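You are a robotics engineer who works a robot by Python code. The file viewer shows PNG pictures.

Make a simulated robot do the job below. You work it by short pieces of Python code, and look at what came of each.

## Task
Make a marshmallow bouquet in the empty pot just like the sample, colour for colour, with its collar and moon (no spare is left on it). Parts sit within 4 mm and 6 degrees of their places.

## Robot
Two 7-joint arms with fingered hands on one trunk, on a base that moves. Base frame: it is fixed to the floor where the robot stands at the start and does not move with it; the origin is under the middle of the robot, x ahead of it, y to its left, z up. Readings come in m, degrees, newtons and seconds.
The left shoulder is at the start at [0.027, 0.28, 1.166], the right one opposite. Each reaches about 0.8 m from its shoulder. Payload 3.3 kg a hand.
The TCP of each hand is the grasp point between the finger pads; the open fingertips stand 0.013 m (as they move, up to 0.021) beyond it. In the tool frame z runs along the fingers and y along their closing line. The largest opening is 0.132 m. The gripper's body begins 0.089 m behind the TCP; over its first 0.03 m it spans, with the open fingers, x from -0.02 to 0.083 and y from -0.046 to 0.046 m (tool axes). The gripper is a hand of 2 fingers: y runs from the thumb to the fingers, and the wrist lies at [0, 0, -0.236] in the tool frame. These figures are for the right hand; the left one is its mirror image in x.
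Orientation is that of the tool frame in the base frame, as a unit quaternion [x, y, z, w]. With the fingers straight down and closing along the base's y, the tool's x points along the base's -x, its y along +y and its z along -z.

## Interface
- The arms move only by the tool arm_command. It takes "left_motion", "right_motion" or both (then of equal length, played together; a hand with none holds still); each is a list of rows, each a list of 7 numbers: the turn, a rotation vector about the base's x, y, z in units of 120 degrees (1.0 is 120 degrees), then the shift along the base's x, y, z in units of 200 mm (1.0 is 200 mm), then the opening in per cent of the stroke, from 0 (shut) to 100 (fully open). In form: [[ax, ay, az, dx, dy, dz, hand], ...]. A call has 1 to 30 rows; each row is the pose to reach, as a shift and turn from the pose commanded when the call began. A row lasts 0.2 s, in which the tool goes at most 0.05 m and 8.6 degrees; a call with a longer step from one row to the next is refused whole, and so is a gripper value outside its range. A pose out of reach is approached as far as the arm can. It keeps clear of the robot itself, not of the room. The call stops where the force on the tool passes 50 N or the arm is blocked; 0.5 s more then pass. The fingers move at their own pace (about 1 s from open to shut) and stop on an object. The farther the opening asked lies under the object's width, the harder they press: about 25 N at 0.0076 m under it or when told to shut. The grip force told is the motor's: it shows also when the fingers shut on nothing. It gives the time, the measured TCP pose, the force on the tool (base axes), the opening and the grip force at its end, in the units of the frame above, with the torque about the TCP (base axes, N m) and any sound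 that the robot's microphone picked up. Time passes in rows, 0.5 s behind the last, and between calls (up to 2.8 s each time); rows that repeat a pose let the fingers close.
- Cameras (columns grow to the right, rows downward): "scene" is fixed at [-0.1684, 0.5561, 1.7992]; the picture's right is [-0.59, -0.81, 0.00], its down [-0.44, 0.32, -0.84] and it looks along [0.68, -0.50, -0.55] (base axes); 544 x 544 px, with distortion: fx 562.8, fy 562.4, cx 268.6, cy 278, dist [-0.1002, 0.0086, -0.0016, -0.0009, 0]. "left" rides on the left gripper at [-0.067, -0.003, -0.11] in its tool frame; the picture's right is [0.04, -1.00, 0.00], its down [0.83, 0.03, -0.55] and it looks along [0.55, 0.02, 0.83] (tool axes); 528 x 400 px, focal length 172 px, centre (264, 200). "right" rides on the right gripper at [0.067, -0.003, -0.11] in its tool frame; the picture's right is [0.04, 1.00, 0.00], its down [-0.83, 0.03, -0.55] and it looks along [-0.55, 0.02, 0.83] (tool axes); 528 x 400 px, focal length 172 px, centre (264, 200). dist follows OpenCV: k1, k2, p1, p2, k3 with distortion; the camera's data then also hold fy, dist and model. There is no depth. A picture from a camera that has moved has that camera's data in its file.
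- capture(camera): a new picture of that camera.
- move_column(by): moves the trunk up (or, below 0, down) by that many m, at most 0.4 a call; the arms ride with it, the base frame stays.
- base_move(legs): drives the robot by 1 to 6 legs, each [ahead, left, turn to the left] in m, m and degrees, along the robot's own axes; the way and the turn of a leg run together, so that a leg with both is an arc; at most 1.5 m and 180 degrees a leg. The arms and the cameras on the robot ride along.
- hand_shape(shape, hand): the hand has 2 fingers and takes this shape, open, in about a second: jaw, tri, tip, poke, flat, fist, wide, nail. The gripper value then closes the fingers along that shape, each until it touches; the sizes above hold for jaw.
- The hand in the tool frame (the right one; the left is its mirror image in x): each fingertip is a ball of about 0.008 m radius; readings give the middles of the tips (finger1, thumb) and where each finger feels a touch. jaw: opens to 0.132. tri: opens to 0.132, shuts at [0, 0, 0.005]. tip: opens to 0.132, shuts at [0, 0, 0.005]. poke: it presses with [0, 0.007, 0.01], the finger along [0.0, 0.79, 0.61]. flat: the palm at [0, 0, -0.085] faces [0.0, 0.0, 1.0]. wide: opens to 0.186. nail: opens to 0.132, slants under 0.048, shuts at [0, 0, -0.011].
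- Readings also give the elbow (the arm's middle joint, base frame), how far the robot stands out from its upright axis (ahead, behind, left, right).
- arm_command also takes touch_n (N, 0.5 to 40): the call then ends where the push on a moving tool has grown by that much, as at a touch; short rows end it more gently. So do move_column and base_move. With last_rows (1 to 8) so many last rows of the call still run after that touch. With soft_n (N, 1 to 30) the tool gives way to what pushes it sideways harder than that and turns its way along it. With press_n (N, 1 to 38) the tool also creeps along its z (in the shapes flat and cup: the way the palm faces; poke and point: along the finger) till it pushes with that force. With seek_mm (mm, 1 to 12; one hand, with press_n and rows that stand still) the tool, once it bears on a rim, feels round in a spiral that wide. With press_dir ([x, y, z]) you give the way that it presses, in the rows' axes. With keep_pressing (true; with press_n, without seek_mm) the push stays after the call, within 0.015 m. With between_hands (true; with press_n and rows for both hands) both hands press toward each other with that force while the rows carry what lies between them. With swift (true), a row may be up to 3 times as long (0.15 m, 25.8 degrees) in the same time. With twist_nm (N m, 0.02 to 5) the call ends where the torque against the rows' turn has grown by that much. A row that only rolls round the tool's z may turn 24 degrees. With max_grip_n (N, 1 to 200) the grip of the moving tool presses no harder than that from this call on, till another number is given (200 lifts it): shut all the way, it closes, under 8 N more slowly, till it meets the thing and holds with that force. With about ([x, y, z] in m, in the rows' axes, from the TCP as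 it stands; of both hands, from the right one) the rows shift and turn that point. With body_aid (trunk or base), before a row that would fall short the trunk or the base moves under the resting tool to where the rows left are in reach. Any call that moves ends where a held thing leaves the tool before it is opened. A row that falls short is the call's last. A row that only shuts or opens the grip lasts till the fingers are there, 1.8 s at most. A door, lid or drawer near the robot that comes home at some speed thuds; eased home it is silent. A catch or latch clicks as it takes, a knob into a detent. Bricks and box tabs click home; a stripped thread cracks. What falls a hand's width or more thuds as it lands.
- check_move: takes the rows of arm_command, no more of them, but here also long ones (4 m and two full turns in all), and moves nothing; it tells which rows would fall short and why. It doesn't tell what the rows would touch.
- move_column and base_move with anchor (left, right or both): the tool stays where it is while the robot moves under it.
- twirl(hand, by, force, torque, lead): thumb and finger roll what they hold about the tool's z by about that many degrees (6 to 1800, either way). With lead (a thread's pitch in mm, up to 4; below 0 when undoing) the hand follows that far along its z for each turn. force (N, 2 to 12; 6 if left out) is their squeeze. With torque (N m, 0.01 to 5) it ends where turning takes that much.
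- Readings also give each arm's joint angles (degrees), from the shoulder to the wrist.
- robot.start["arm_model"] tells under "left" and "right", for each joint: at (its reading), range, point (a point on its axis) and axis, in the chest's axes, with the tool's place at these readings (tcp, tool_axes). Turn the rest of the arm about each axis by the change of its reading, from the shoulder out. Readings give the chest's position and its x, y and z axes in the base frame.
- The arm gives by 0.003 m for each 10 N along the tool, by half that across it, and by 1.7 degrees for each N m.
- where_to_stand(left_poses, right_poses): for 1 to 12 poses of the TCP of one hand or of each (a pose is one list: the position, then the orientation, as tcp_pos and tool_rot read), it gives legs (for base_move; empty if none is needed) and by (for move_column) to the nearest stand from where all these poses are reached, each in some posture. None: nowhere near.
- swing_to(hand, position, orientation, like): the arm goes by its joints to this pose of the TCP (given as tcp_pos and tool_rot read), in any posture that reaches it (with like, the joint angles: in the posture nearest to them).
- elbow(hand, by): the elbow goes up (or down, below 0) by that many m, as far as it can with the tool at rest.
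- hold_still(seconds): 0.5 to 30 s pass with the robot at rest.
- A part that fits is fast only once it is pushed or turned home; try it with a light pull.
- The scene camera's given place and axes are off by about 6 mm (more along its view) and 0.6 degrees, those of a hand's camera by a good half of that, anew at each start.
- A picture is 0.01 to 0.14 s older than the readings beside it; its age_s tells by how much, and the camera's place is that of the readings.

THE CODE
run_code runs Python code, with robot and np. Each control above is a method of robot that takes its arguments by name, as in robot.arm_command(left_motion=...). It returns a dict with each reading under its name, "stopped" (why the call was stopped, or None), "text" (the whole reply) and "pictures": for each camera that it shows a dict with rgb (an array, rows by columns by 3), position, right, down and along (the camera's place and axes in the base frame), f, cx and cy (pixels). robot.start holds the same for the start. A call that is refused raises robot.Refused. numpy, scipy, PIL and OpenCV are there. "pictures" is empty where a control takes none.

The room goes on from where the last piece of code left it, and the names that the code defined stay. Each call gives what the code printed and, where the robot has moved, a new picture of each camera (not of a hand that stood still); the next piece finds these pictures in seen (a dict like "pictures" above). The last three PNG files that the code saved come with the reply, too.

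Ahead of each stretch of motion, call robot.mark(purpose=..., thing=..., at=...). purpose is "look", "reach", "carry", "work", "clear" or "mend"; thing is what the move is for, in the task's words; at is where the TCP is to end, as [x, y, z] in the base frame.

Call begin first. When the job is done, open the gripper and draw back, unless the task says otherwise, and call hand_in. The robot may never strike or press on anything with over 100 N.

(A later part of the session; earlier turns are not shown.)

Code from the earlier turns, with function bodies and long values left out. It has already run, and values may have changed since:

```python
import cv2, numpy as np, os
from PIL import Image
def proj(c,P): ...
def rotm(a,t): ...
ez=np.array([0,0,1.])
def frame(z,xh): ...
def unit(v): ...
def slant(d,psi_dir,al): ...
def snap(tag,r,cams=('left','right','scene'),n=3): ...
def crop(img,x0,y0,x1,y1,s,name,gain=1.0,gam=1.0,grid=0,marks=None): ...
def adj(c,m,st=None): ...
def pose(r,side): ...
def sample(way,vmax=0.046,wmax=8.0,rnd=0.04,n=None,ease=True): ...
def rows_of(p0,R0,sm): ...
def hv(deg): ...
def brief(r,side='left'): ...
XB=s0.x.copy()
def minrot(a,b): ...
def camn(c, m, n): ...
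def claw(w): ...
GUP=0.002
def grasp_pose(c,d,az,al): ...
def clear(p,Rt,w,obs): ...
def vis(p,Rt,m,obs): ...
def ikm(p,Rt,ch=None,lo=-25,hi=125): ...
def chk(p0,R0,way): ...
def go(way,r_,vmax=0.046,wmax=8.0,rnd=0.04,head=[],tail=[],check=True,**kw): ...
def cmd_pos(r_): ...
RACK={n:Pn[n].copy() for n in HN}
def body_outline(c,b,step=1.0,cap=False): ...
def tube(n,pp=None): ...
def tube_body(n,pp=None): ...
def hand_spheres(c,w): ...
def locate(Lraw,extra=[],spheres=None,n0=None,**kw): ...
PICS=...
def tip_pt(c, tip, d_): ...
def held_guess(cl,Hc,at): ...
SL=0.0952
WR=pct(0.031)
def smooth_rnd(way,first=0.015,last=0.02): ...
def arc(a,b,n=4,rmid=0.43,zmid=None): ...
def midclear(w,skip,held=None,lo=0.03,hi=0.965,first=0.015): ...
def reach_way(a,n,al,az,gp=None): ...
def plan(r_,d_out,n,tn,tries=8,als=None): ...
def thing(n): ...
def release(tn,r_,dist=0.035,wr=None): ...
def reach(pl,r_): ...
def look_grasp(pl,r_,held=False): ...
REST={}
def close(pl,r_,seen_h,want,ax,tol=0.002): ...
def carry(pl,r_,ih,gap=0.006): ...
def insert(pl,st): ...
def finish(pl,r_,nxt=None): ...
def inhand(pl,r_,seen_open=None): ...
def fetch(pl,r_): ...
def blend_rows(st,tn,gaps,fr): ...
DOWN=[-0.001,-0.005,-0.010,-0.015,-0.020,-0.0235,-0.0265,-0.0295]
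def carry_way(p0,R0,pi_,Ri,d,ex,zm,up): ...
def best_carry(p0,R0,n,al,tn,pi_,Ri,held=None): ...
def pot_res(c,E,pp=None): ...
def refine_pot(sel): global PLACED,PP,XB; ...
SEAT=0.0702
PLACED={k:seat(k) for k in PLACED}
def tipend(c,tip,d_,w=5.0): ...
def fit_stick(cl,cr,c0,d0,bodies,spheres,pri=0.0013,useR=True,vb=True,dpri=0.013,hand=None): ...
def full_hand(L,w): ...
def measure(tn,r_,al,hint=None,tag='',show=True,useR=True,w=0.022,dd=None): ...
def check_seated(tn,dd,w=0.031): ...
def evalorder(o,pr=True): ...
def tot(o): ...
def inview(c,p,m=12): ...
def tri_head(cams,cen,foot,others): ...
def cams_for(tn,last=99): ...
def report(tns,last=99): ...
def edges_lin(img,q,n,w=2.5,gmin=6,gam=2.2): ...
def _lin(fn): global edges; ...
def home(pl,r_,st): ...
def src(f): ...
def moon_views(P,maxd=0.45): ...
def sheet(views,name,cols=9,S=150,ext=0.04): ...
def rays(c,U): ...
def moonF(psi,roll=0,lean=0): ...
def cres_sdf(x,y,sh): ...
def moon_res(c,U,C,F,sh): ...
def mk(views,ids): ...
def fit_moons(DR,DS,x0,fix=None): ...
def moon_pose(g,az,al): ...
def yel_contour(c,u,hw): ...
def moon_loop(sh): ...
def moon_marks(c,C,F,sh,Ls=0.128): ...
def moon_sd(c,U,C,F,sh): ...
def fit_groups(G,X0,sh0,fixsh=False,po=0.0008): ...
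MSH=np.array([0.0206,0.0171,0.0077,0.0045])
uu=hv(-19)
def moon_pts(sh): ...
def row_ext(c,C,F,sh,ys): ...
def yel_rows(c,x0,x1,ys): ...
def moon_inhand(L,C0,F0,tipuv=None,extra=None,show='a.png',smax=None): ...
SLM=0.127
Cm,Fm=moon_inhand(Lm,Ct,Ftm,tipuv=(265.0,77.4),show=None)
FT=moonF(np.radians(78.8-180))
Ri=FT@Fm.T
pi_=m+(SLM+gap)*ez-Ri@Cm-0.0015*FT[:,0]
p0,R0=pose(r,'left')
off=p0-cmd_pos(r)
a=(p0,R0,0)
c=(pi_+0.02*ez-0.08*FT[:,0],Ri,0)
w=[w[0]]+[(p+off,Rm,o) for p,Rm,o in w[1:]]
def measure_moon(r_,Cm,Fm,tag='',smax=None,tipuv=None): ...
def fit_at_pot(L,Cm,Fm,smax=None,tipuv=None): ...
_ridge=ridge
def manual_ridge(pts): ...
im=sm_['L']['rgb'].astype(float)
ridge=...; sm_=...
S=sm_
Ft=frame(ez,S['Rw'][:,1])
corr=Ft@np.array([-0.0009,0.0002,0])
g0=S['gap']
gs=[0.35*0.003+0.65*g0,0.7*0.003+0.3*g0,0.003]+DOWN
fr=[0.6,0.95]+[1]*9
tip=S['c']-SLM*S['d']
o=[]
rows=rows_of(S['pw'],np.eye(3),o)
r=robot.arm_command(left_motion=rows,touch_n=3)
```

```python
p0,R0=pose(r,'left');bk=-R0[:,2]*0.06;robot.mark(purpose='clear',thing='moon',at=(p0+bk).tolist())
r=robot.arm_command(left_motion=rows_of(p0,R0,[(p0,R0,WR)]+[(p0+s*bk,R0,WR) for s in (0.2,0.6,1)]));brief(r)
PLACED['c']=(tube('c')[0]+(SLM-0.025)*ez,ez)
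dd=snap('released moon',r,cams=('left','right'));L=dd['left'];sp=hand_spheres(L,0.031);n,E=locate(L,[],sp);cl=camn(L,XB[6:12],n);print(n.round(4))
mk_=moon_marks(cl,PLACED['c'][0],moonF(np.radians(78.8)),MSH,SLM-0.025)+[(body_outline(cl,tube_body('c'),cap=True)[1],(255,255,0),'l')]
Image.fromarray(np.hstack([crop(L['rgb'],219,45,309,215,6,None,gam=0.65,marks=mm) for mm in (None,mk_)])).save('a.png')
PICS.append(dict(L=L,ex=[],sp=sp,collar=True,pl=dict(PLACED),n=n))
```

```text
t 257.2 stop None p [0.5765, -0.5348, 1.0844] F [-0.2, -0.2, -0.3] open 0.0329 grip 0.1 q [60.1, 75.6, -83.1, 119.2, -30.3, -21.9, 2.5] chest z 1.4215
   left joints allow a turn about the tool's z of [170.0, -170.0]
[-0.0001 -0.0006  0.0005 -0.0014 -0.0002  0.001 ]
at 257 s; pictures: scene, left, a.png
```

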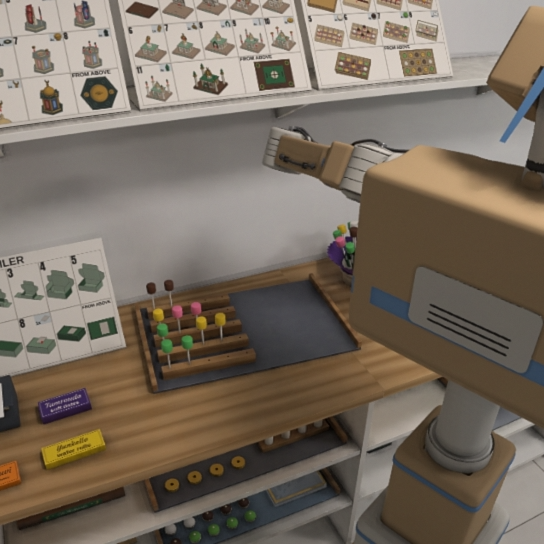

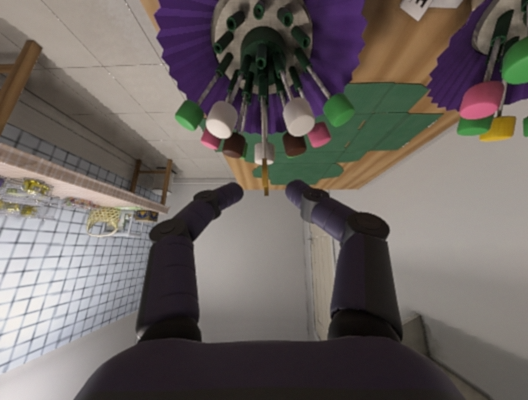

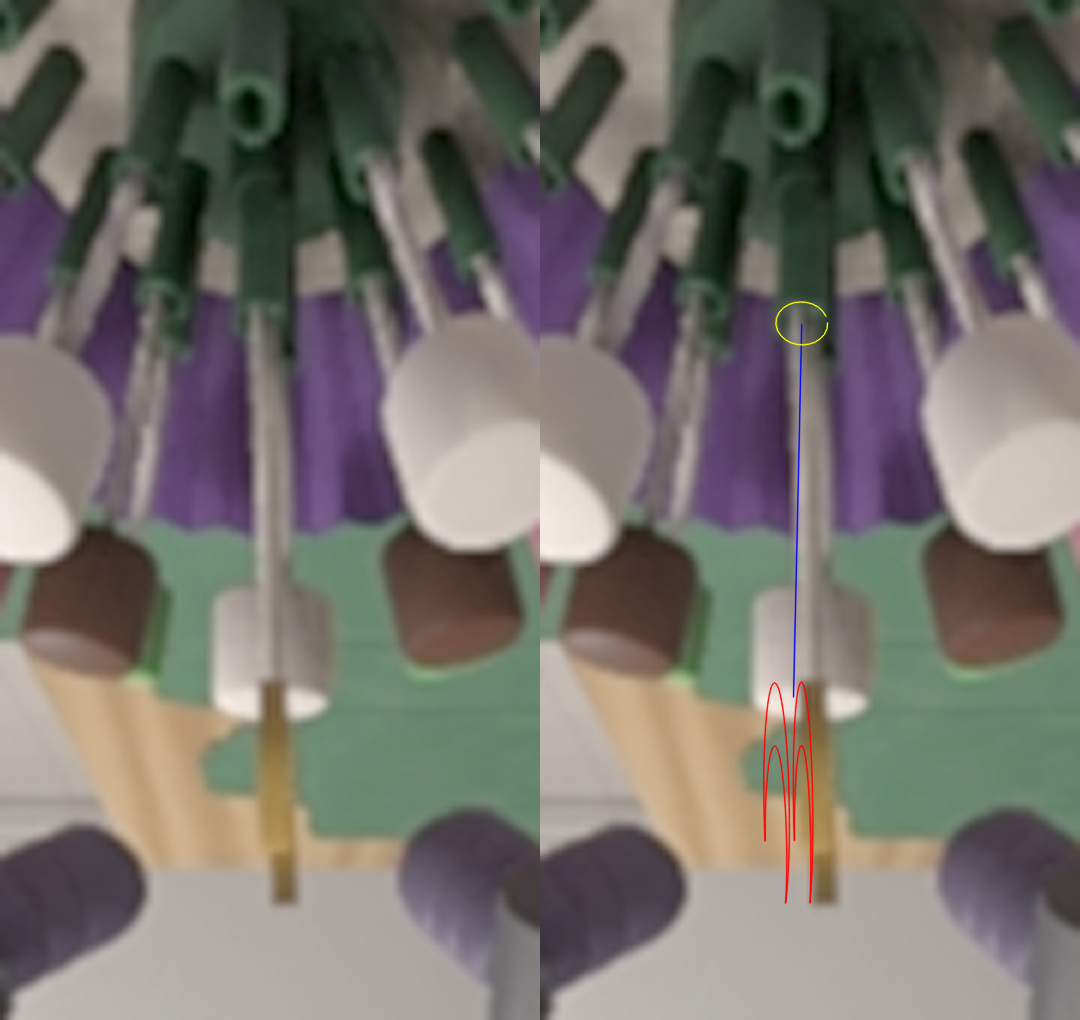

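```python
MP=PLACED['c'][0]+0.005*hv(-11);PLACED['c']=(MP,unit(MP-tube('c')[0]))
def moon_cloud():
    lp=moon_loop(MSH);F=moonF(np.radians(77));m=tube('c')[0];return np.vstack([MP+np.c_[lp,0*lp[:,0]]@F.T,m+np.linspace(0,0.8,20)[:,None]*(MP-m)])
def moon_clear(p,Rt,w):
    C=claw(w);P=p+C[:,:3]@Rt.T;return (np.linalg.norm(P[:,None]-moon_cloud()[None],axis=2).min(1)-C[:,3]-0.0023).min()
def tube_options(tn,top=40):
    m,d=tube(tn);obs=[v for k,v in PLACED.items() if k!='c'];o=[]
    for al in (20,25,30,35,40,45):
        for az in range(-150,-4,5):
            p,Rt=grasp_pose(m+SEAT*d,d,az,al);mg=min(ikm(p,Rt,lo=-15,hi=100),ikm(p+0.04*d,Rt,lo=-15,hi=100))
            if mg<6: continue
            c=min([clear(p+e*d,Rt,0.031,obs) for e in (0,0.02)]+[moon_clear(p+e*d,Rt,0.031)-0.003 for e in (0,0.02,0.04,0.06)]);v=vis(p+0.032*d,Rt,m,obs)
            cost=max(0,10-c*1000)**2*0.2+max(0,8-v*1000)**2*0.1+max(0,20-mg)**2*0.02+((az+77)/25)**2*0.5+((al-35)/10)**2*0.3
            o.append((cost,al,az,round(c*1000,1),round(v*1000,1),round(mg)))
    return sorted(o)[:top]
print([(al,az,float(c),float(v),mg) for _,al,az,c,v,mg in tube_options('i2')[:10]])
pl=plan(r,None,'B3','i2');print(pl)
if pl: m,d=tube('i2');p,Rt=grasp_pose(m+SEAT*d,d,pl['taz'],pl['al']);print([round(moon_clear(p+e*d,Rt,0.031)*1000,1) for e in (0,0.02,0.04,0.06)])
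```

```text
[(35, -100, 2.0, 48.0, 28), (40, -100, 2.0, 49.7, 29), (30, -100, 2.0, 46.2, 28), (25, -100, 2.0, 44.4, 29), (45, -100, 2.0, 50.0, 30), (20, -100, 2.0, 42.5, 30), (35, -105, 1.1, 46.8, 30), (30, -105, 1.1, 45.0, 30), (40, -105, 1.1, 48.5, 31), (25, -105, 1.1, 43.1, 30)]
  B3 i2 al 35 az 15 taz -100 (10.9, 20) (2.0, 48.0, 28) ok
  reach [(19.1, 'c', 0.02), (29.0, 'B2', 0.95), (50.8, 'cs', 0.02)] carry [(11.6, 'c', 0.96), (11.9, 'i0', 0.93), (20.9, 'i0s', 0.93), (0, 0.005)]
{'n': 'B3', 'tn': 'i2', 'al': 35, 'az': 15, 'taz': -100}
[np.float64(35.0), np.float64(28.2), np.float64(23.6), np.float64(25.9)]
at 257 s; pictures: scene
```

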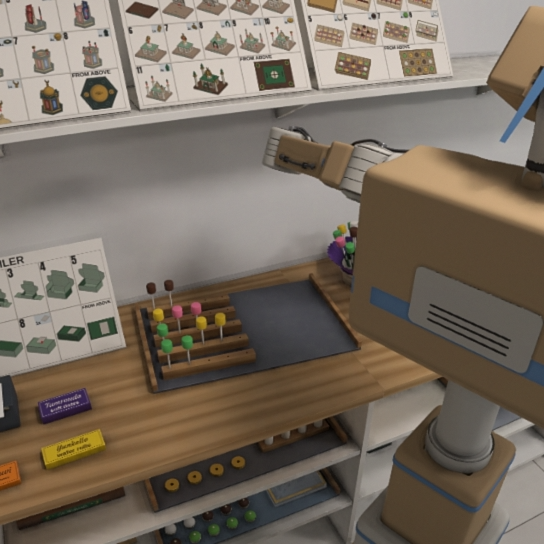

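```python
GB=0.0
def grasp_pose(c,d,az,al):
    z,e=slant(d,hv(az),al);Rt=frame(z,e*np.cos(np.radians(al))+d*np.sin(np.radians(al)));return c+d*GUP-0.005*z-GB*unit(z-d*(z@d)),Rt
rep=report(['i0','i4','i6','i10','i8','o5','o6','o11'])
m,d=tube('i2');nb=[(rep[k],REST[k][1]) for k in ('i0','i4')]
for GUP,GB in ((0.002,0),(0.004,0.0015),(0.005,0.002)):
    for az in (-108,-104,-101,-98,-94):
        p,Rt=grasp_pose(m+SEAT*d,d,az,35);print(GUP,GB,az,[[round(clear(p,Rt,w_,[o])*1000,1) for o in nb] for w_ in (0.024,0.0295)])
GUP,GB=0.002,0
```

```text
i0 views 2 r 44.3 z 999.7 off: along 1.1 out 4.9 side 1.4 bias 0.10
i4 views 4 r 43.8 z 998.9 off: along 0.2 out 4.6 side -0.4 bias 0.36
i6 views 8 r 42.7 z 998.9 off: along -0.0 out 3.5 side 1.1 bias 0.06
i10 views 10 r 43.5 z 998.2 off: along -0.5 out 4.4 side 0.7 bias 0.06
i8 views 10 r 43.6 z 999.1 off: along 0.3 out 4.3 side 0.0 bias 0.16
o5 views 6 r 86.0 z 971.9 off: along 0.6 out 3.4 side -0.1 bias 0.11
o6 views 12 r 86.6 z 971.3 off: along 0.3 out 4.2 side 0.2 bias 0.15
o11 views 12 r 85.9 z 971.5 off: along 0.2 out 3.5 side -1.4 bias 0.26
0.002 0 -108 [[np.float64(2.3), np.float64(6.6)], [np.float64(0.2), np.float64(5.1)]]
0.002 0 -104 [[np.float64(3.3), np.float64(5.5)], [np.float64(1.2), np.float64(3.8)]]
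0.002 0 -101 [[np.float64(4.0), np.float64(4.8)], [np.float64(2.1), np.float64(2.9)]]
0.002 0 -98 [[np.float64(4.7), np.float64(4.1)], [np.float64(3.0), np.float64(2.0)]]
0.002 0 -94 [[np.float64(5.8), np.float64(3.1)], [np.float64(4.3), np.float64(1.0)]]
0.004 0.0015 -108 [[np.float64(3.6), np.float64(8.2)], [np.float64(1.5), np.float64(6.7)]]
0.004 0.0015 -104 [[np.float64(4.6), np.float64(7.0)], [np.float64(2.6), np.float64(5.3)]]
0.004 0.0015 -101 [[np.float64(5.4), np.float64(6.2)], [np.float64(3.5), np.float64(4.3)]]
0.004 0.0015 -98 [[np.float64(6.2), np.float64(5.4)], [np.float64(4.5), np.float64(3.4)]]
0.004 0.0015 -94 [[np.float64(7.4), np.float64(4.4)], [np.float64(5.9), np.float64(2.3)]]
0.005 0.002 -108 [[np.float64(4.1), np.float64(8.7)], [np.float64(2.0), np.float64(7.3)]]
0.005 0.002 -104 [[np.float64(5.1), np.float64(7.5)], [np.float64(3.1), np.float64(5.9)]]
0.005 0.002 -101 [[np.float64(5.9), np.float64(6.7)], [np.float64(4.1), np.float64(4.9)]]
0.005 0.002 -98 [[np.float64(6.8), np.float64(5.9)], [np.float64(5.1), np.float64(3.9)]]
0.005 0.002 -94 [[np.float64(7.9), np.float64(4.9)], [np.float64(6.5), np.float64(2.8)]]
at 257 s; pictures: none, as the robot has not moved
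```

```python
GUP,GB=0.004,0.0015
r=reach(pl,r);seen_h,want,ax,ct=look_grasp(pl,r)
```

```text
[(19.1, 'c', 0.02), (34.3, 'B2', 0.94), (50.8, 'cs', 0.02)] off [ 3.2  0.3 -0.1]
19 rows t 261.6 stop None p [1.039, -0.0123, 0.9336] F [-0.4, 0.3, 0.1] open 0.0376 grip 0.0 q [17.5, 76.1, -125.7, 41.0, 7.2, 1.0, 110.6] chest z 1.4182
   left joints allow a turn about the tool's z of [290.0, -80.0]
  head in tool: map [-0.8  1.1  7.8] seen [0.  1.  9.4] wanted [-1.1 -0.   9.1] fit 0.09
at 262 s; pictures: scene, left, b.png
```

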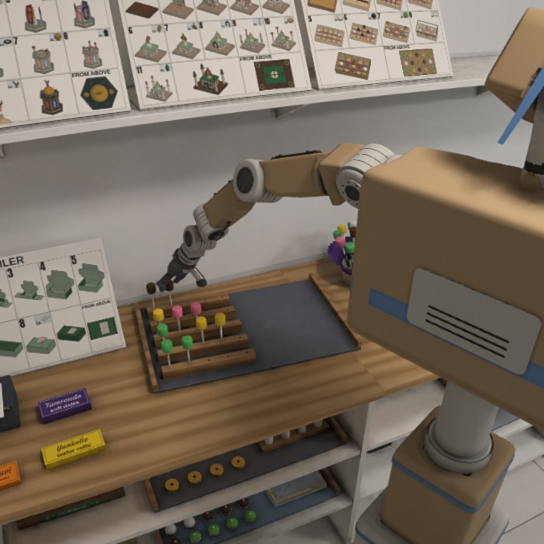

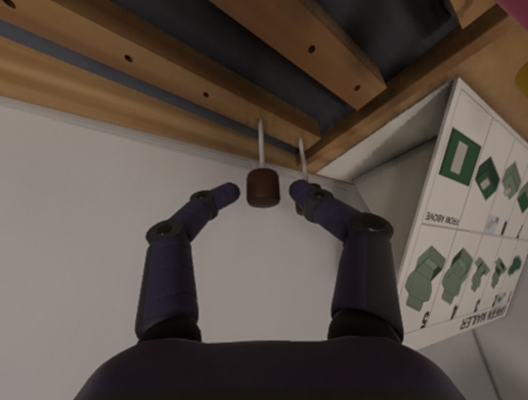

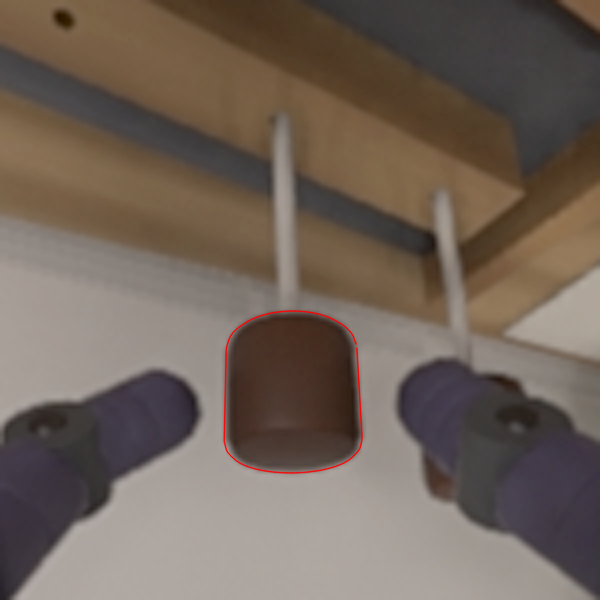

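```python
FB=0.0018
def carry(pl,r_,ih,gap=0.006):
    p0,R0=pose(r_,'left');off=p0-cmd_pos(r_);m,d=tube(pl['tn']);_,Ri=grasp_pose(m,d,pl['taz'],pl['al']);Ri=minrot(Ri@ih['ax'],d)@Ri;pi_=m+(SL+gap)*d-Ri@ih['Hc']-FB*unit(Ri[:,2]-d*(Ri[:,2]@d))
    w,pc=best_carry(p0,R0,pl['n'],pl['al'],pl['tn'],pi_,Ri);print(pc,'off',(off*1000).round(1));assert pc[0][0]>7
    w=w[:2]+[(p+off,Rm,o) for p,Rm,o in w[2:]]
    c=chk(p0,R0,w[1:]+[(w[-1][0]-0.036*d,Ri,0)]);assert c.startswith('every'),c
    robot.mark(purpose='carry',thing=thing(pl['n']),at=(pi_-(0.0255+gap)*d).tolist())
    sm=sample(w,rnd=smooth_rnd(w));e1=(p0+0.008*ez,R0,0)
    rr=go(w,r_,rnd=smooth_rnd(w),head=[e1] if np.linalg.norm(sm[0][0]-p0)>0.016 else []);RACK.pop(pl['n'],None);return rr
r,st=fetch(pl,r)
```

```text
t 263.6 stop None p [1.0397, -0.0137, 0.9339] F [0.4, -0.2, -0.2] open 0.0238 grip 7.7 q [18.1, 76.4, -125.7, 41.8, 6.8, 0.4, 110.0] chest z 1.4182
   left_mean force [-0.05, 0.0, 0.12]
   left_touch [[0.0007, 0.0119, 0.0058], [0.0015, -0.0138, 0.0058]]
   right_mean force [-0.2, -0.02, -0.1]
   left joints allow a turn about the tool's z of [290.0, -80.0]
  head in tool: map [-0.8 -0.3  8.4] seen [ 0.5 -0.3  9.1] wanted [-1.1 -0.   9.1] fit 0.17
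  in hand [ 0.4 -0.3  8.9] [ 0.572 -0.023 -0.82 ]
[(13.4, 'i0', 0.94), (15.3, 'c', 0.96), (23.4, 'i0s', 0.94), (0, 0.005)] off [ 0.6  0.8 -1.1]
21 rows t 268.2 stop None p [0.5699, -0.5246, 1.0425] F [-0.4, 0.4, -0.9] open 0.023 grip 3.9 q [37.8, 73.2, -76.7, 119.9, -7.7, -32.9, -13.2] chest z 1.4213
   left_touch [[0.002, 0.0125, 0.0062], [0.002, -0.0131, 0.0041]]
   left joints allow a turn about the tool's z of [160.0, -190.0]
   line n 14 res 0.04+-0.46 tip (-0.09, 33);   line n 0 res 0.00+-0.00 tip None;
  pot edges 475 med 0.43 n [ 0.4 -0.4  0.1 -0.9  0.2  1. ] 
  head [ 0.6 -0.5  9.6] axis [ 0.582 -0.003 -0.813] gap 13.2 lat(side,fore) [-3.   0.5] prior [-0.8  1.  13.6] angle 1.4
at 268 s; pictures: scene, left, b.png, a.png
```

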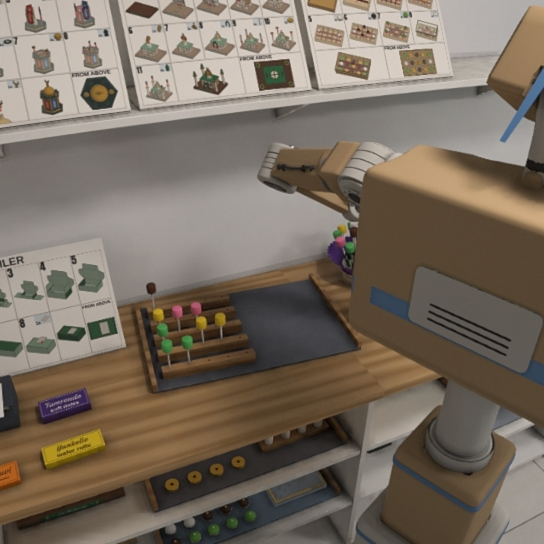

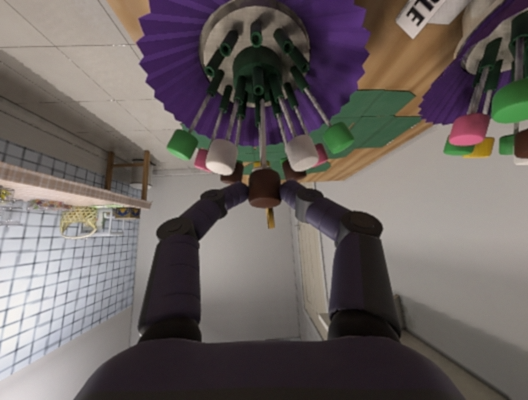

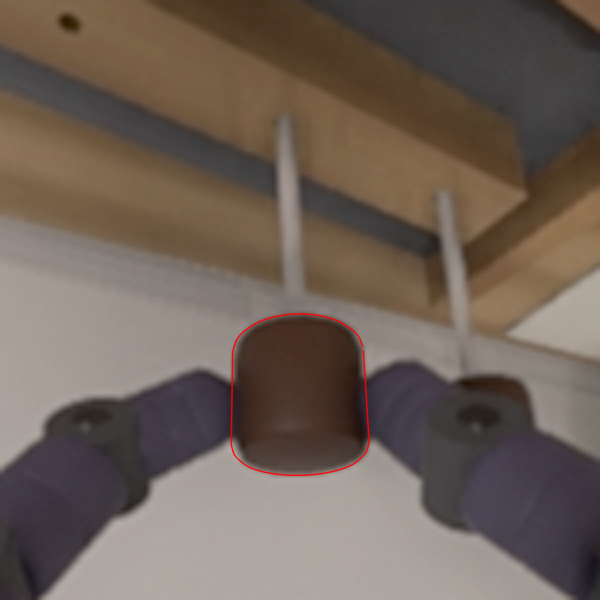

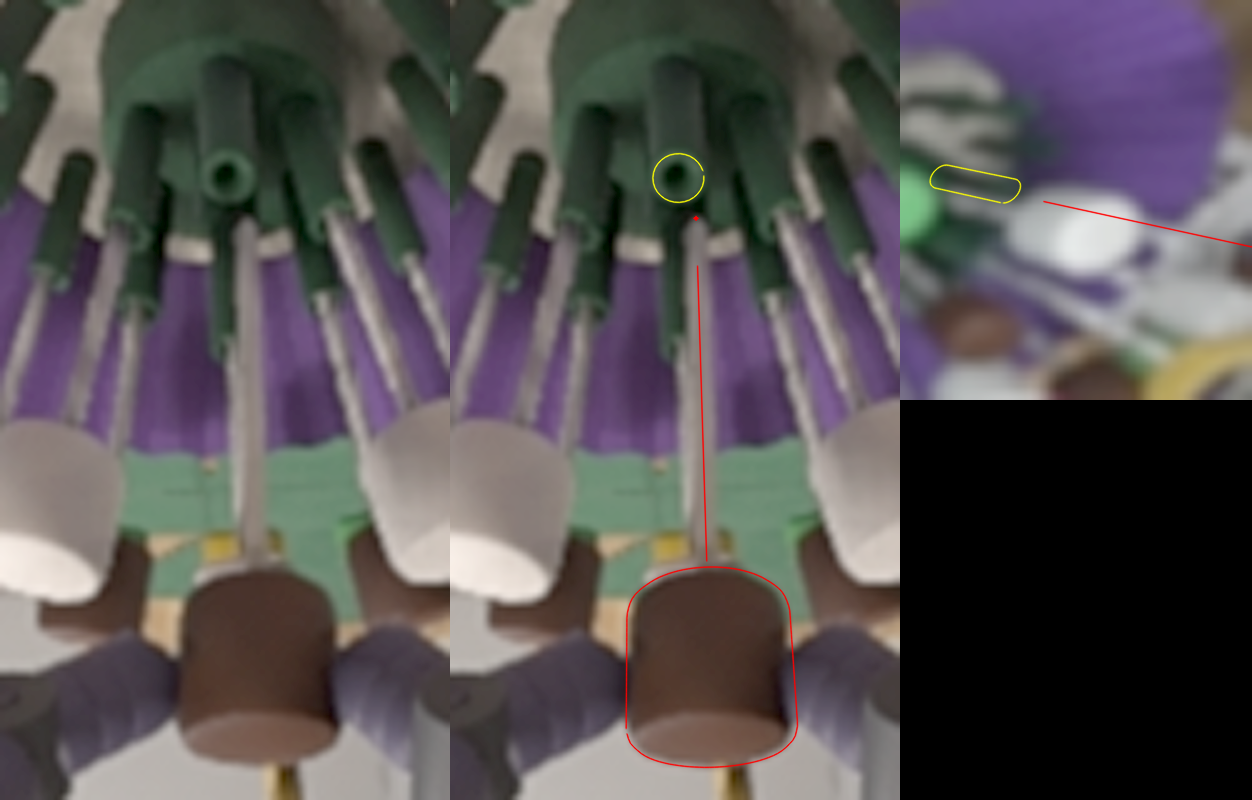

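```python
r,st2=home(pl,r,st);print(r['left_gripper_force'],r['left_opening'],r.get('left_touch'))
```

```text
cmd-true [-0.2 -2.8] correct by [2.7 0.6]
  11 rows stopped in row 11 (lef [0.3, 0.6, -1.5] [0.5671, -0.5309, 1.0023]
   line n 14 res 0.05+-0.17 tip None;   line n 0 res 0.00+-0.00 tip None;
  pot edges 453 med 0.43 n [ 0.2  0.4 -0.3 -0.4  0.8  0.6] 
  head [-0.3 -1.3  9.7] axis [ 0.581 -0.003 -0.814] gap -30.5 lat(side,fore) [ 0.1 -2.5] prior [  0.9  -2.  -29.9] angle 0.5
3.4 0.0228 [[0.0021, 0.0104, 0.0065], [0.002, -0.0134, 0.0043]]
at 271 s; pictures: scene, left, a.png
```

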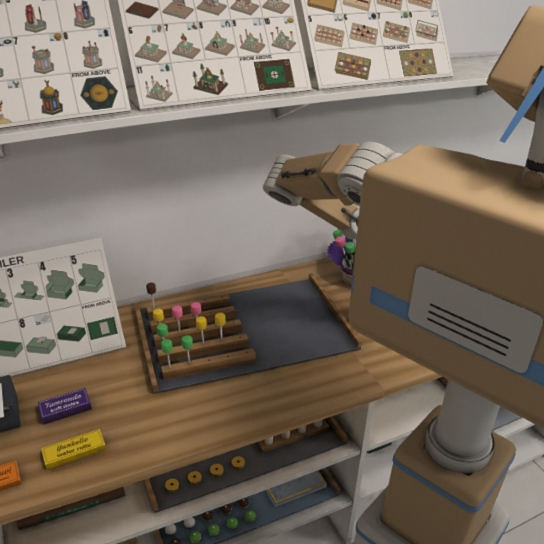

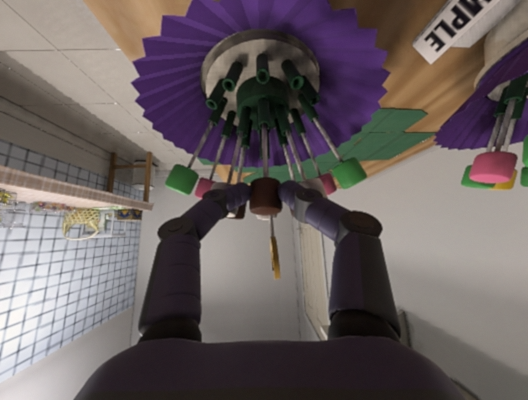

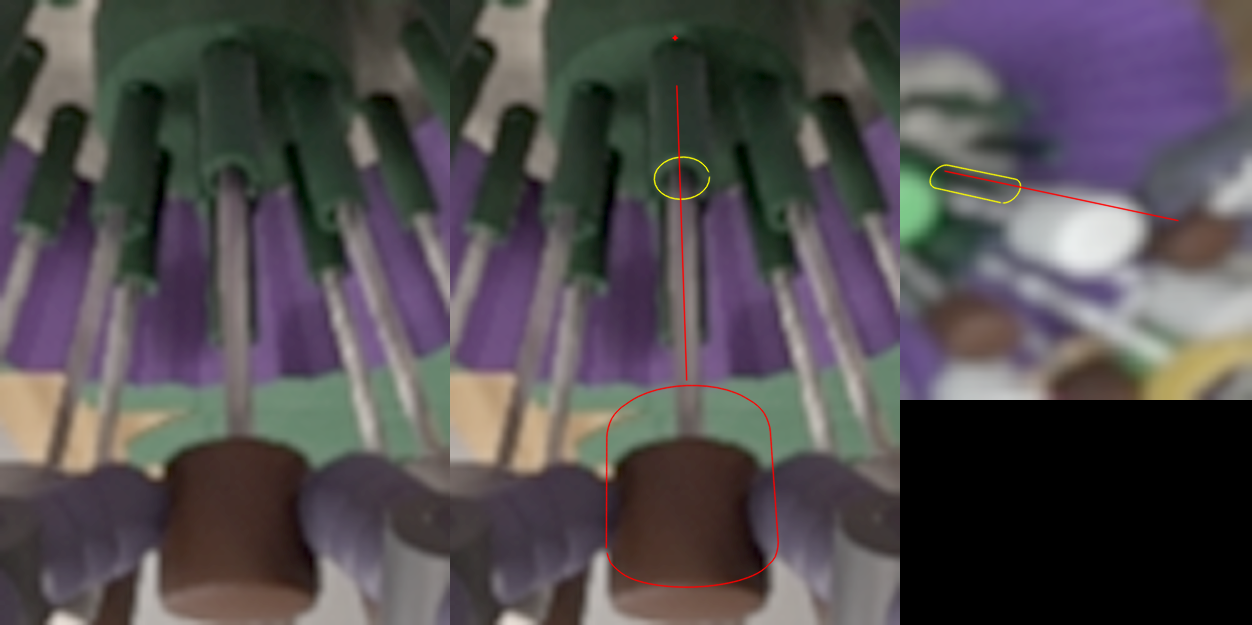

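```python
GUP,GB=0.002,0.0
WR0=WR;WR=29.5/1.32
r,pl=finish(pl,r,('Y1','o0'));WR=WR0;print(pl)
```

```text
Y1 o0 al 35 az 20 taz -100 (12.8, 21) (9.4, 50.0, 56) ok
  reach [(15.0, 'i2', 0.03), (24.8, 'i0', 0.02), (26.9, 'Y0', 0.95)] carry [(25.4, 'o11', 0.96), (29.0, 'Y0', 0.05), (30.2, 'i0', 0.96), (0, 0.005)]
t 273.6 stop None p [0.5687, -0.5241, 1.0353] F [0.1, -0.3, -0.4] open 0.0301 grip 0.1 q [35.7, 72.7, -76.3, 118.5, -5.8, -31.2, -14.7] chest z 1.4214
   left joints allow a turn about the tool's z of [160.0, -190.0]
  i2 rests: depth 25.1 r 42.7 z 999.0 azimuth off 0.9 mm tilt 12.1 off-axis 1.3
{'n': 'Y1', 'tn': 'o0', 'al': 35, 'az': 20, 'taz': -100}
at 274 s; pictures: scene, left, c.png
```

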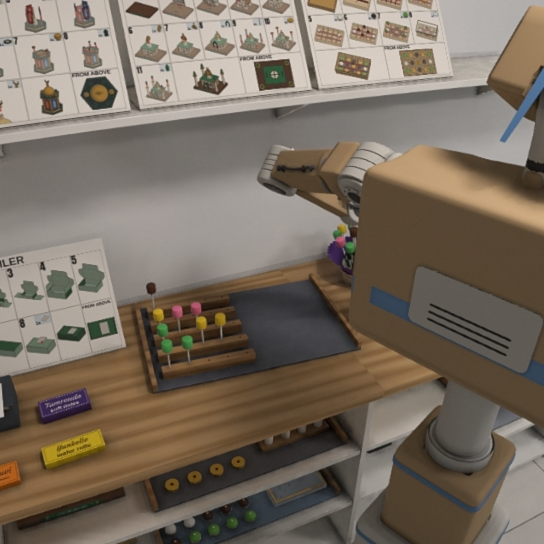

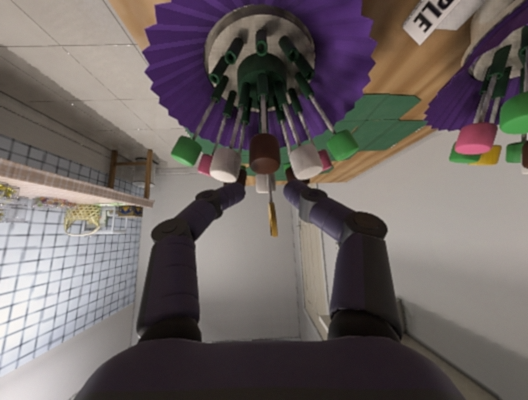

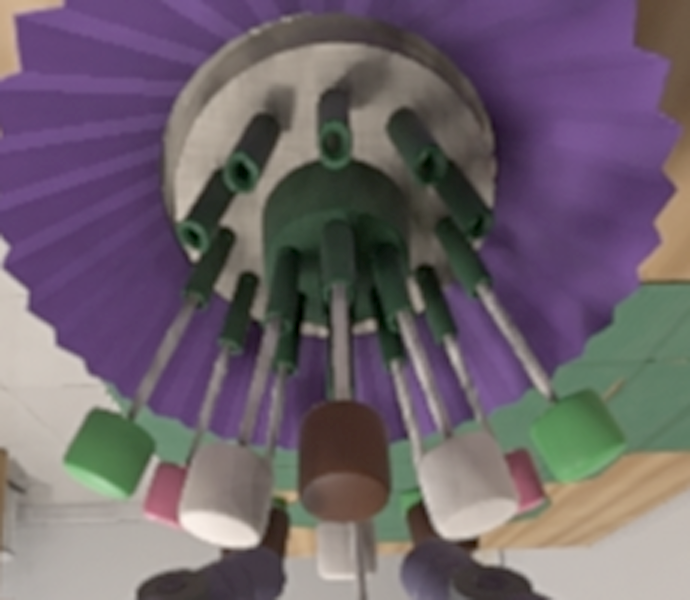

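```python
r=reach(pl,r);seen_h,want,ax,ct=look_grasp(pl,r)
```

```text
[(14.0, 'i2', 0.03), (24.2, 'i0', 0.02), (26.5, 'i4', 0.02)] off [-0.3  0.4 -0.5]
18 rows t 277.8 stop None p [0.8193, -0.0433, 0.9323] F [-0.4, -0.1, 0.4] open 0.0382 grip 0.0 q [14.6, 89.6, -104.2, 106.5, -9.5, -51.5, 105.3] chest z 1.421
   left joints allow a turn about the tool's z of [270.0, -60.0]
  head in tool: map [-0.3  3.5  7.8] seen [0.4 2.9 8.3] wanted [-1.1  0.   6.6] fit 0.15
at 278 s; pictures: scene, left, b.png
```

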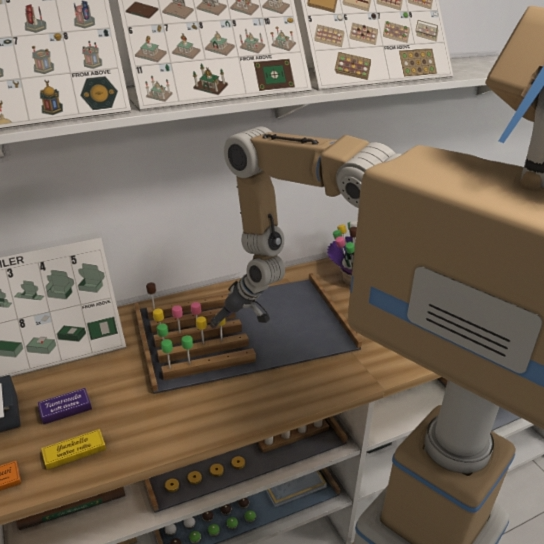

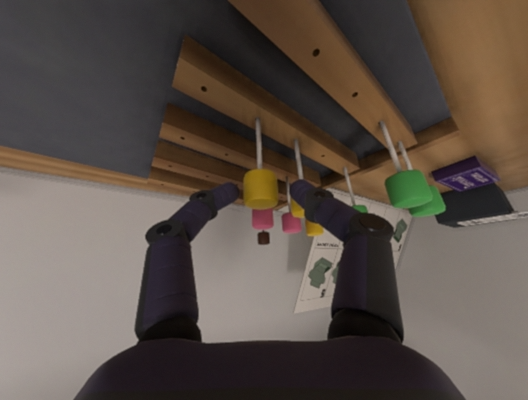

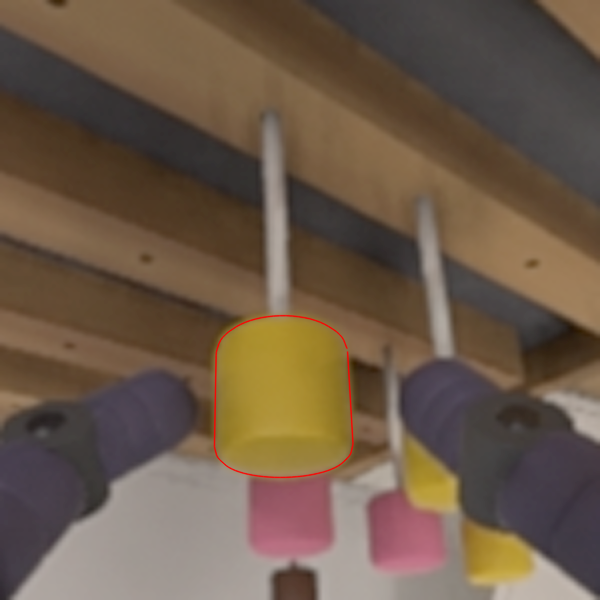

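```python
print(r['left_elbow'],np.array(r['left_elbow'])@uu)
r,st=fetch(pl,r)
```

```text
[0.7393, -0.0891, 1.3908] 0.7280300055027076
  corrected [1.5 2.9 1.6]
t 279.3 stop None p [0.8237, -0.0459, 0.9311] F [-0.1, 0.1, 0.2] open 0.0237 grip 7.9 q [15.0, 89.7, -103.7, 105.9, -10.5, -50.7, 105.4] chest z 1.421
   left_touch [[-0.0003, 0.0112, 0.0025], [-0.0002, -0.0148, 0.0041]]
   left joints allow a turn about the tool's z of [270.0, -60.0]
  head in tool: map [-2.7 -2.8  5.6] seen [-1.9 -0.6  5.6] wanted [-1.1  0.   6.6] fit 0.23
  in hand [-1.1 -0.6  7. ] [ 0.578 -0.021 -0.816]
[(27.4, 'o11', 0.96), (27.9, 'Y0', 0.05), (32.4, 'i0', 0.96), (0, 0.005)] off [-0.1  1.4 -1.9]
19 rows t 283.5 stop None p [0.6533, -0.5389, 1.0083] F [0.1, -1.0, -0.9] open 0.0236 grip 8.4 q [31.1, 71.0, -64.1, 86.4, -16.0, 12.2, -6.2] chest z 1.4224
   left_touch [[-0.0004, 0.0129, 0.0045], [0.0, -0.0135, 0.0045]]
   left joints allow a turn about the tool's z of [170.0, -220.0]
   line n 24 res 0.00+-0.18 tip (-0.05, 23);   line n 0 res 0.00+-0.00 tip None;
  pot edges 413 med 0.45 n [-0.5  0.3  0.1 -0.6  1.1 -0. ] 
  head [-2.  -0.5  6.1] axis [ 0.581 -0.013 -0.813] gap 10.1 lat(side,fore) [-0.8 -4.2] prior [-0.3 -2.5  9.9] angle 0.2
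at 284 s; pictures: scene, left, b.png, a.png
```

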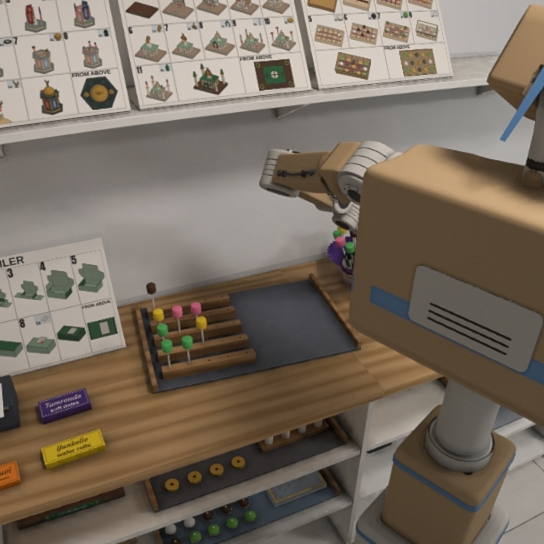

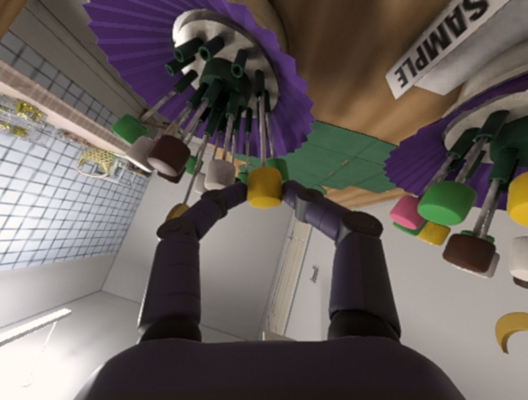

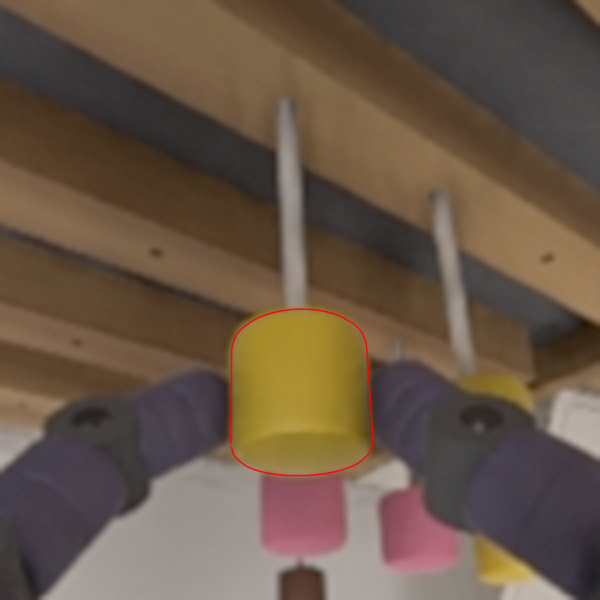

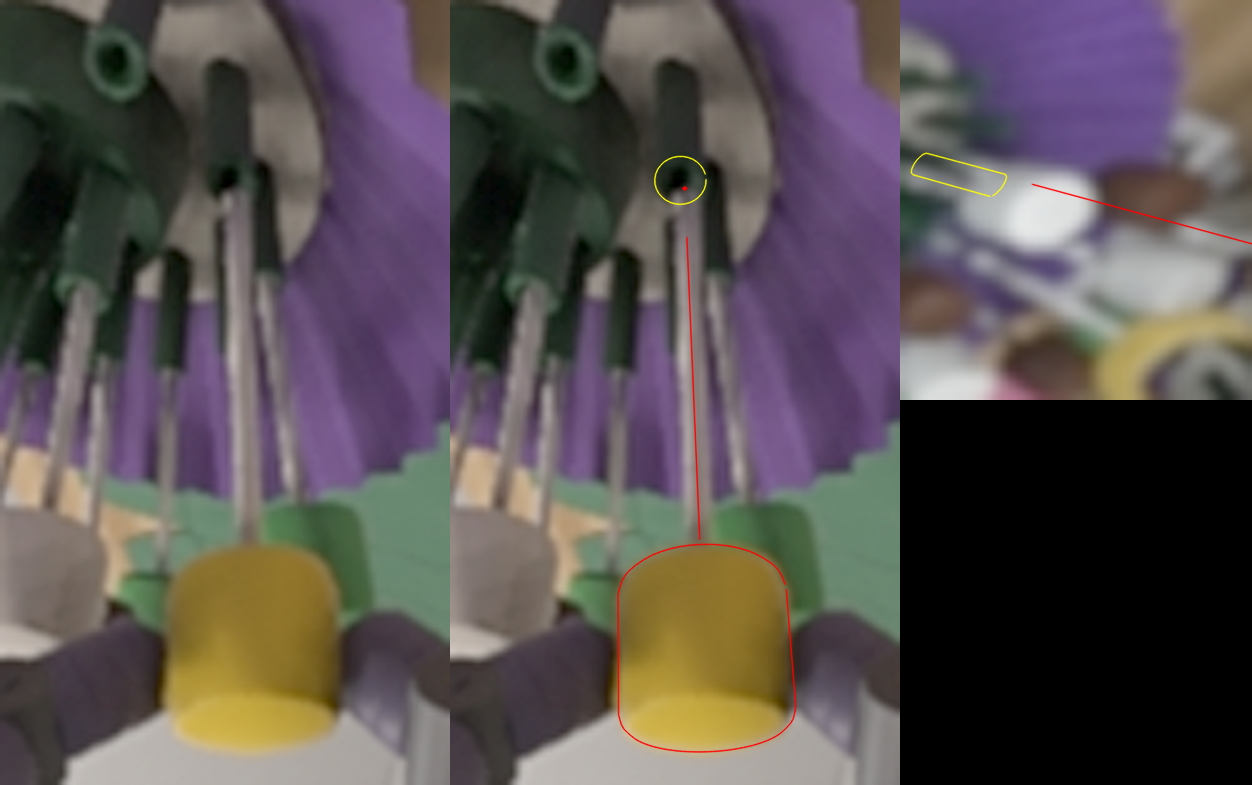

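```python
r,st2=home(pl,r,st);print(r['left_gripper_force'])
```

```text
cmd-true [-0.2 -0.1] correct by [0.8 3.8]
   line n 24 res -0.00+-0.17 tip (-0.01, 24);   line n 0 res 0.00+-0.00 tip None;
  pot edges 437 med 0.45 n [ 0.8 -0.6 -0.1 -1.5 -0.   1. ] 
  head [-2.2 -0.4  5.8] axis [ 0.581 -0.012 -0.814] gap 5.6 lat(side,fore) [-0.8  0.2] prior [-0.7  0.5  5.4] angle 0.4
  cmd-true [ 0.4 -0.8] correct by [0.3 0.1]
  9 rows stopped in row 9 (left [-0.2, -0.4, 1.4] [0.6397, -0.5489, 0.9786]
   line n 17 res -0.01+-0.11 tip None;   line n 0 res 0.00+-0.00 tip None;
  pot edges 430 med 0.44 n [ 0.8  1.2  0.2 -0.3  1.1 -0.7] 
  head [-2.  -0.1  5.5] axis [ 0.581 -0.025 -0.814] gap -24.8 lat(side,fore) [-0.3  1.1] prior [ -1.9   1.  -25.2] angle 0.5
7.9
at 287 s; pictures: scene, left, a.png
```

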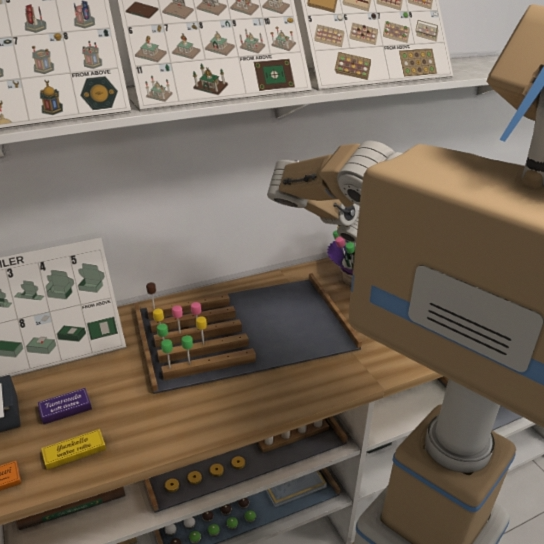

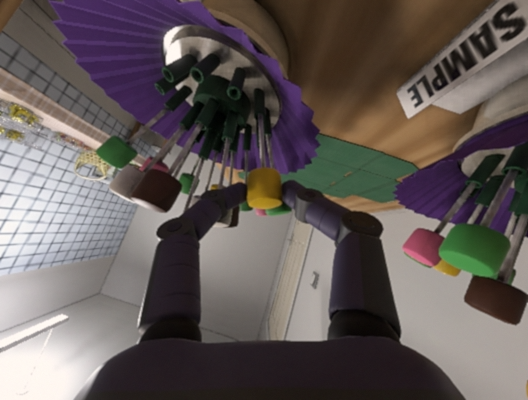

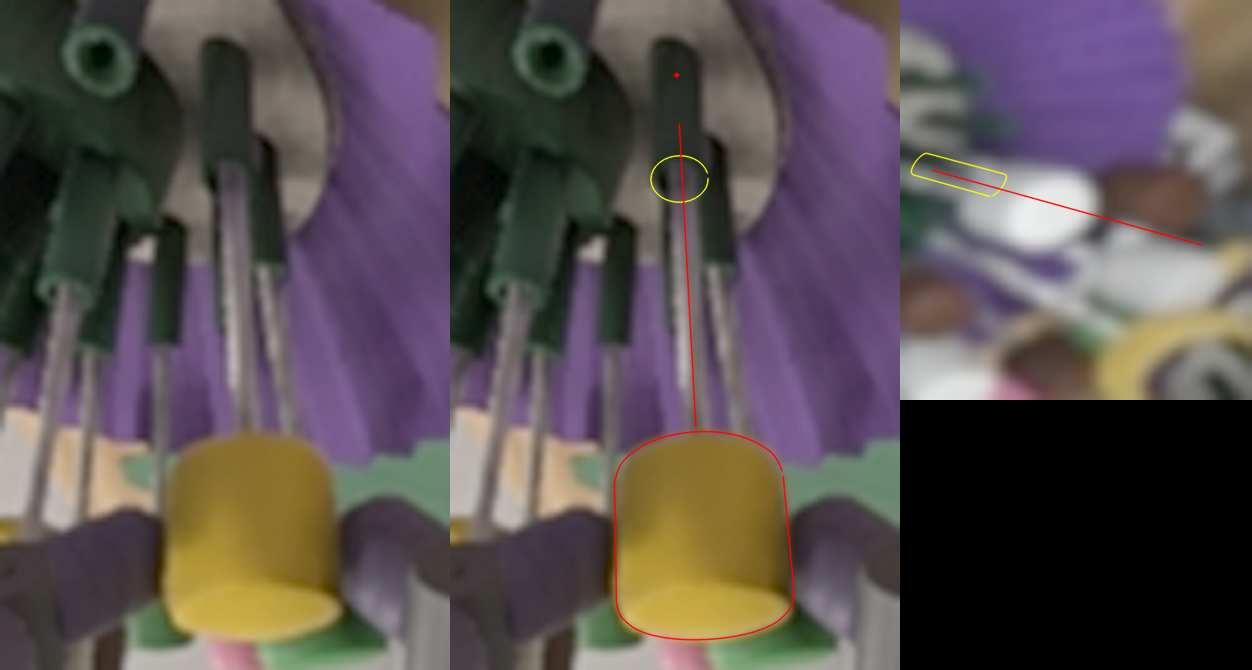

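```python
FB=0.0008
r,pl=finish(pl,r,('G1','o1')); print(pl)
if pl: r=reach(pl,r);seen_h,want,ax,ct=look_grasp(pl,r)
```

```text
G1 o1 al 30 az 30 taz -75 (17.3, 22) (11.9, 50.0, 33) ok
  reach [(23.9, 'o0', 0.02), (30.7, 'i0', 0.02), (34.4, 'G0', 0.94)] carry [(16.5, 'Y0', 0.16), (21.8, 'o0', 0.94), (27.8, 'Y0s', 0.16), (0, -0.022)]
t 288.9 stop None p [0.6532, -0.5434, 1.0125] F [0.4, -0.6, 0.1] open 0.0309 grip 0.1 q [31.5, 70.6, -63.3, 86.3, -17.2, 11.6, -6.1] chest z 1.4224
   left joints allow a turn about the tool's z of [170.0, -220.0]
  o0 rests: depth 23.5 r 87.4 z 972.5 azimuth off 1.6 mm tilt 24.9 off-axis 2.4
{'n': 'G1', 'tn': 'o1', 'al': 30, 'az': 30, 'taz': -75}
[(25.6, 'o0', 0.02), (32.3, 'i0', 0.02), (33.7, 'G0', 0.95)] off [0.  0.9 1.1]
19 rows t 293.2 stop None p [0.7902, 0.0683, 0.9312] F [1.4, -0.1, 0.1] open 0.0377 grip 0.0 q [2.4, 87.6, -118.2, 101.6, 17.1, -41.5, 109.2] chest z 1.4231
   left joints allow a turn about the tool's z of [280.0, -60.0]
  head in tool: map [ 2.3 -0.5  7.6] seen [ 1.1 -1.2  7.8] wanted [-1.   0.   6.7] fit 0.14
at 293 s; pictures: scene, left, c.png, b.png
```

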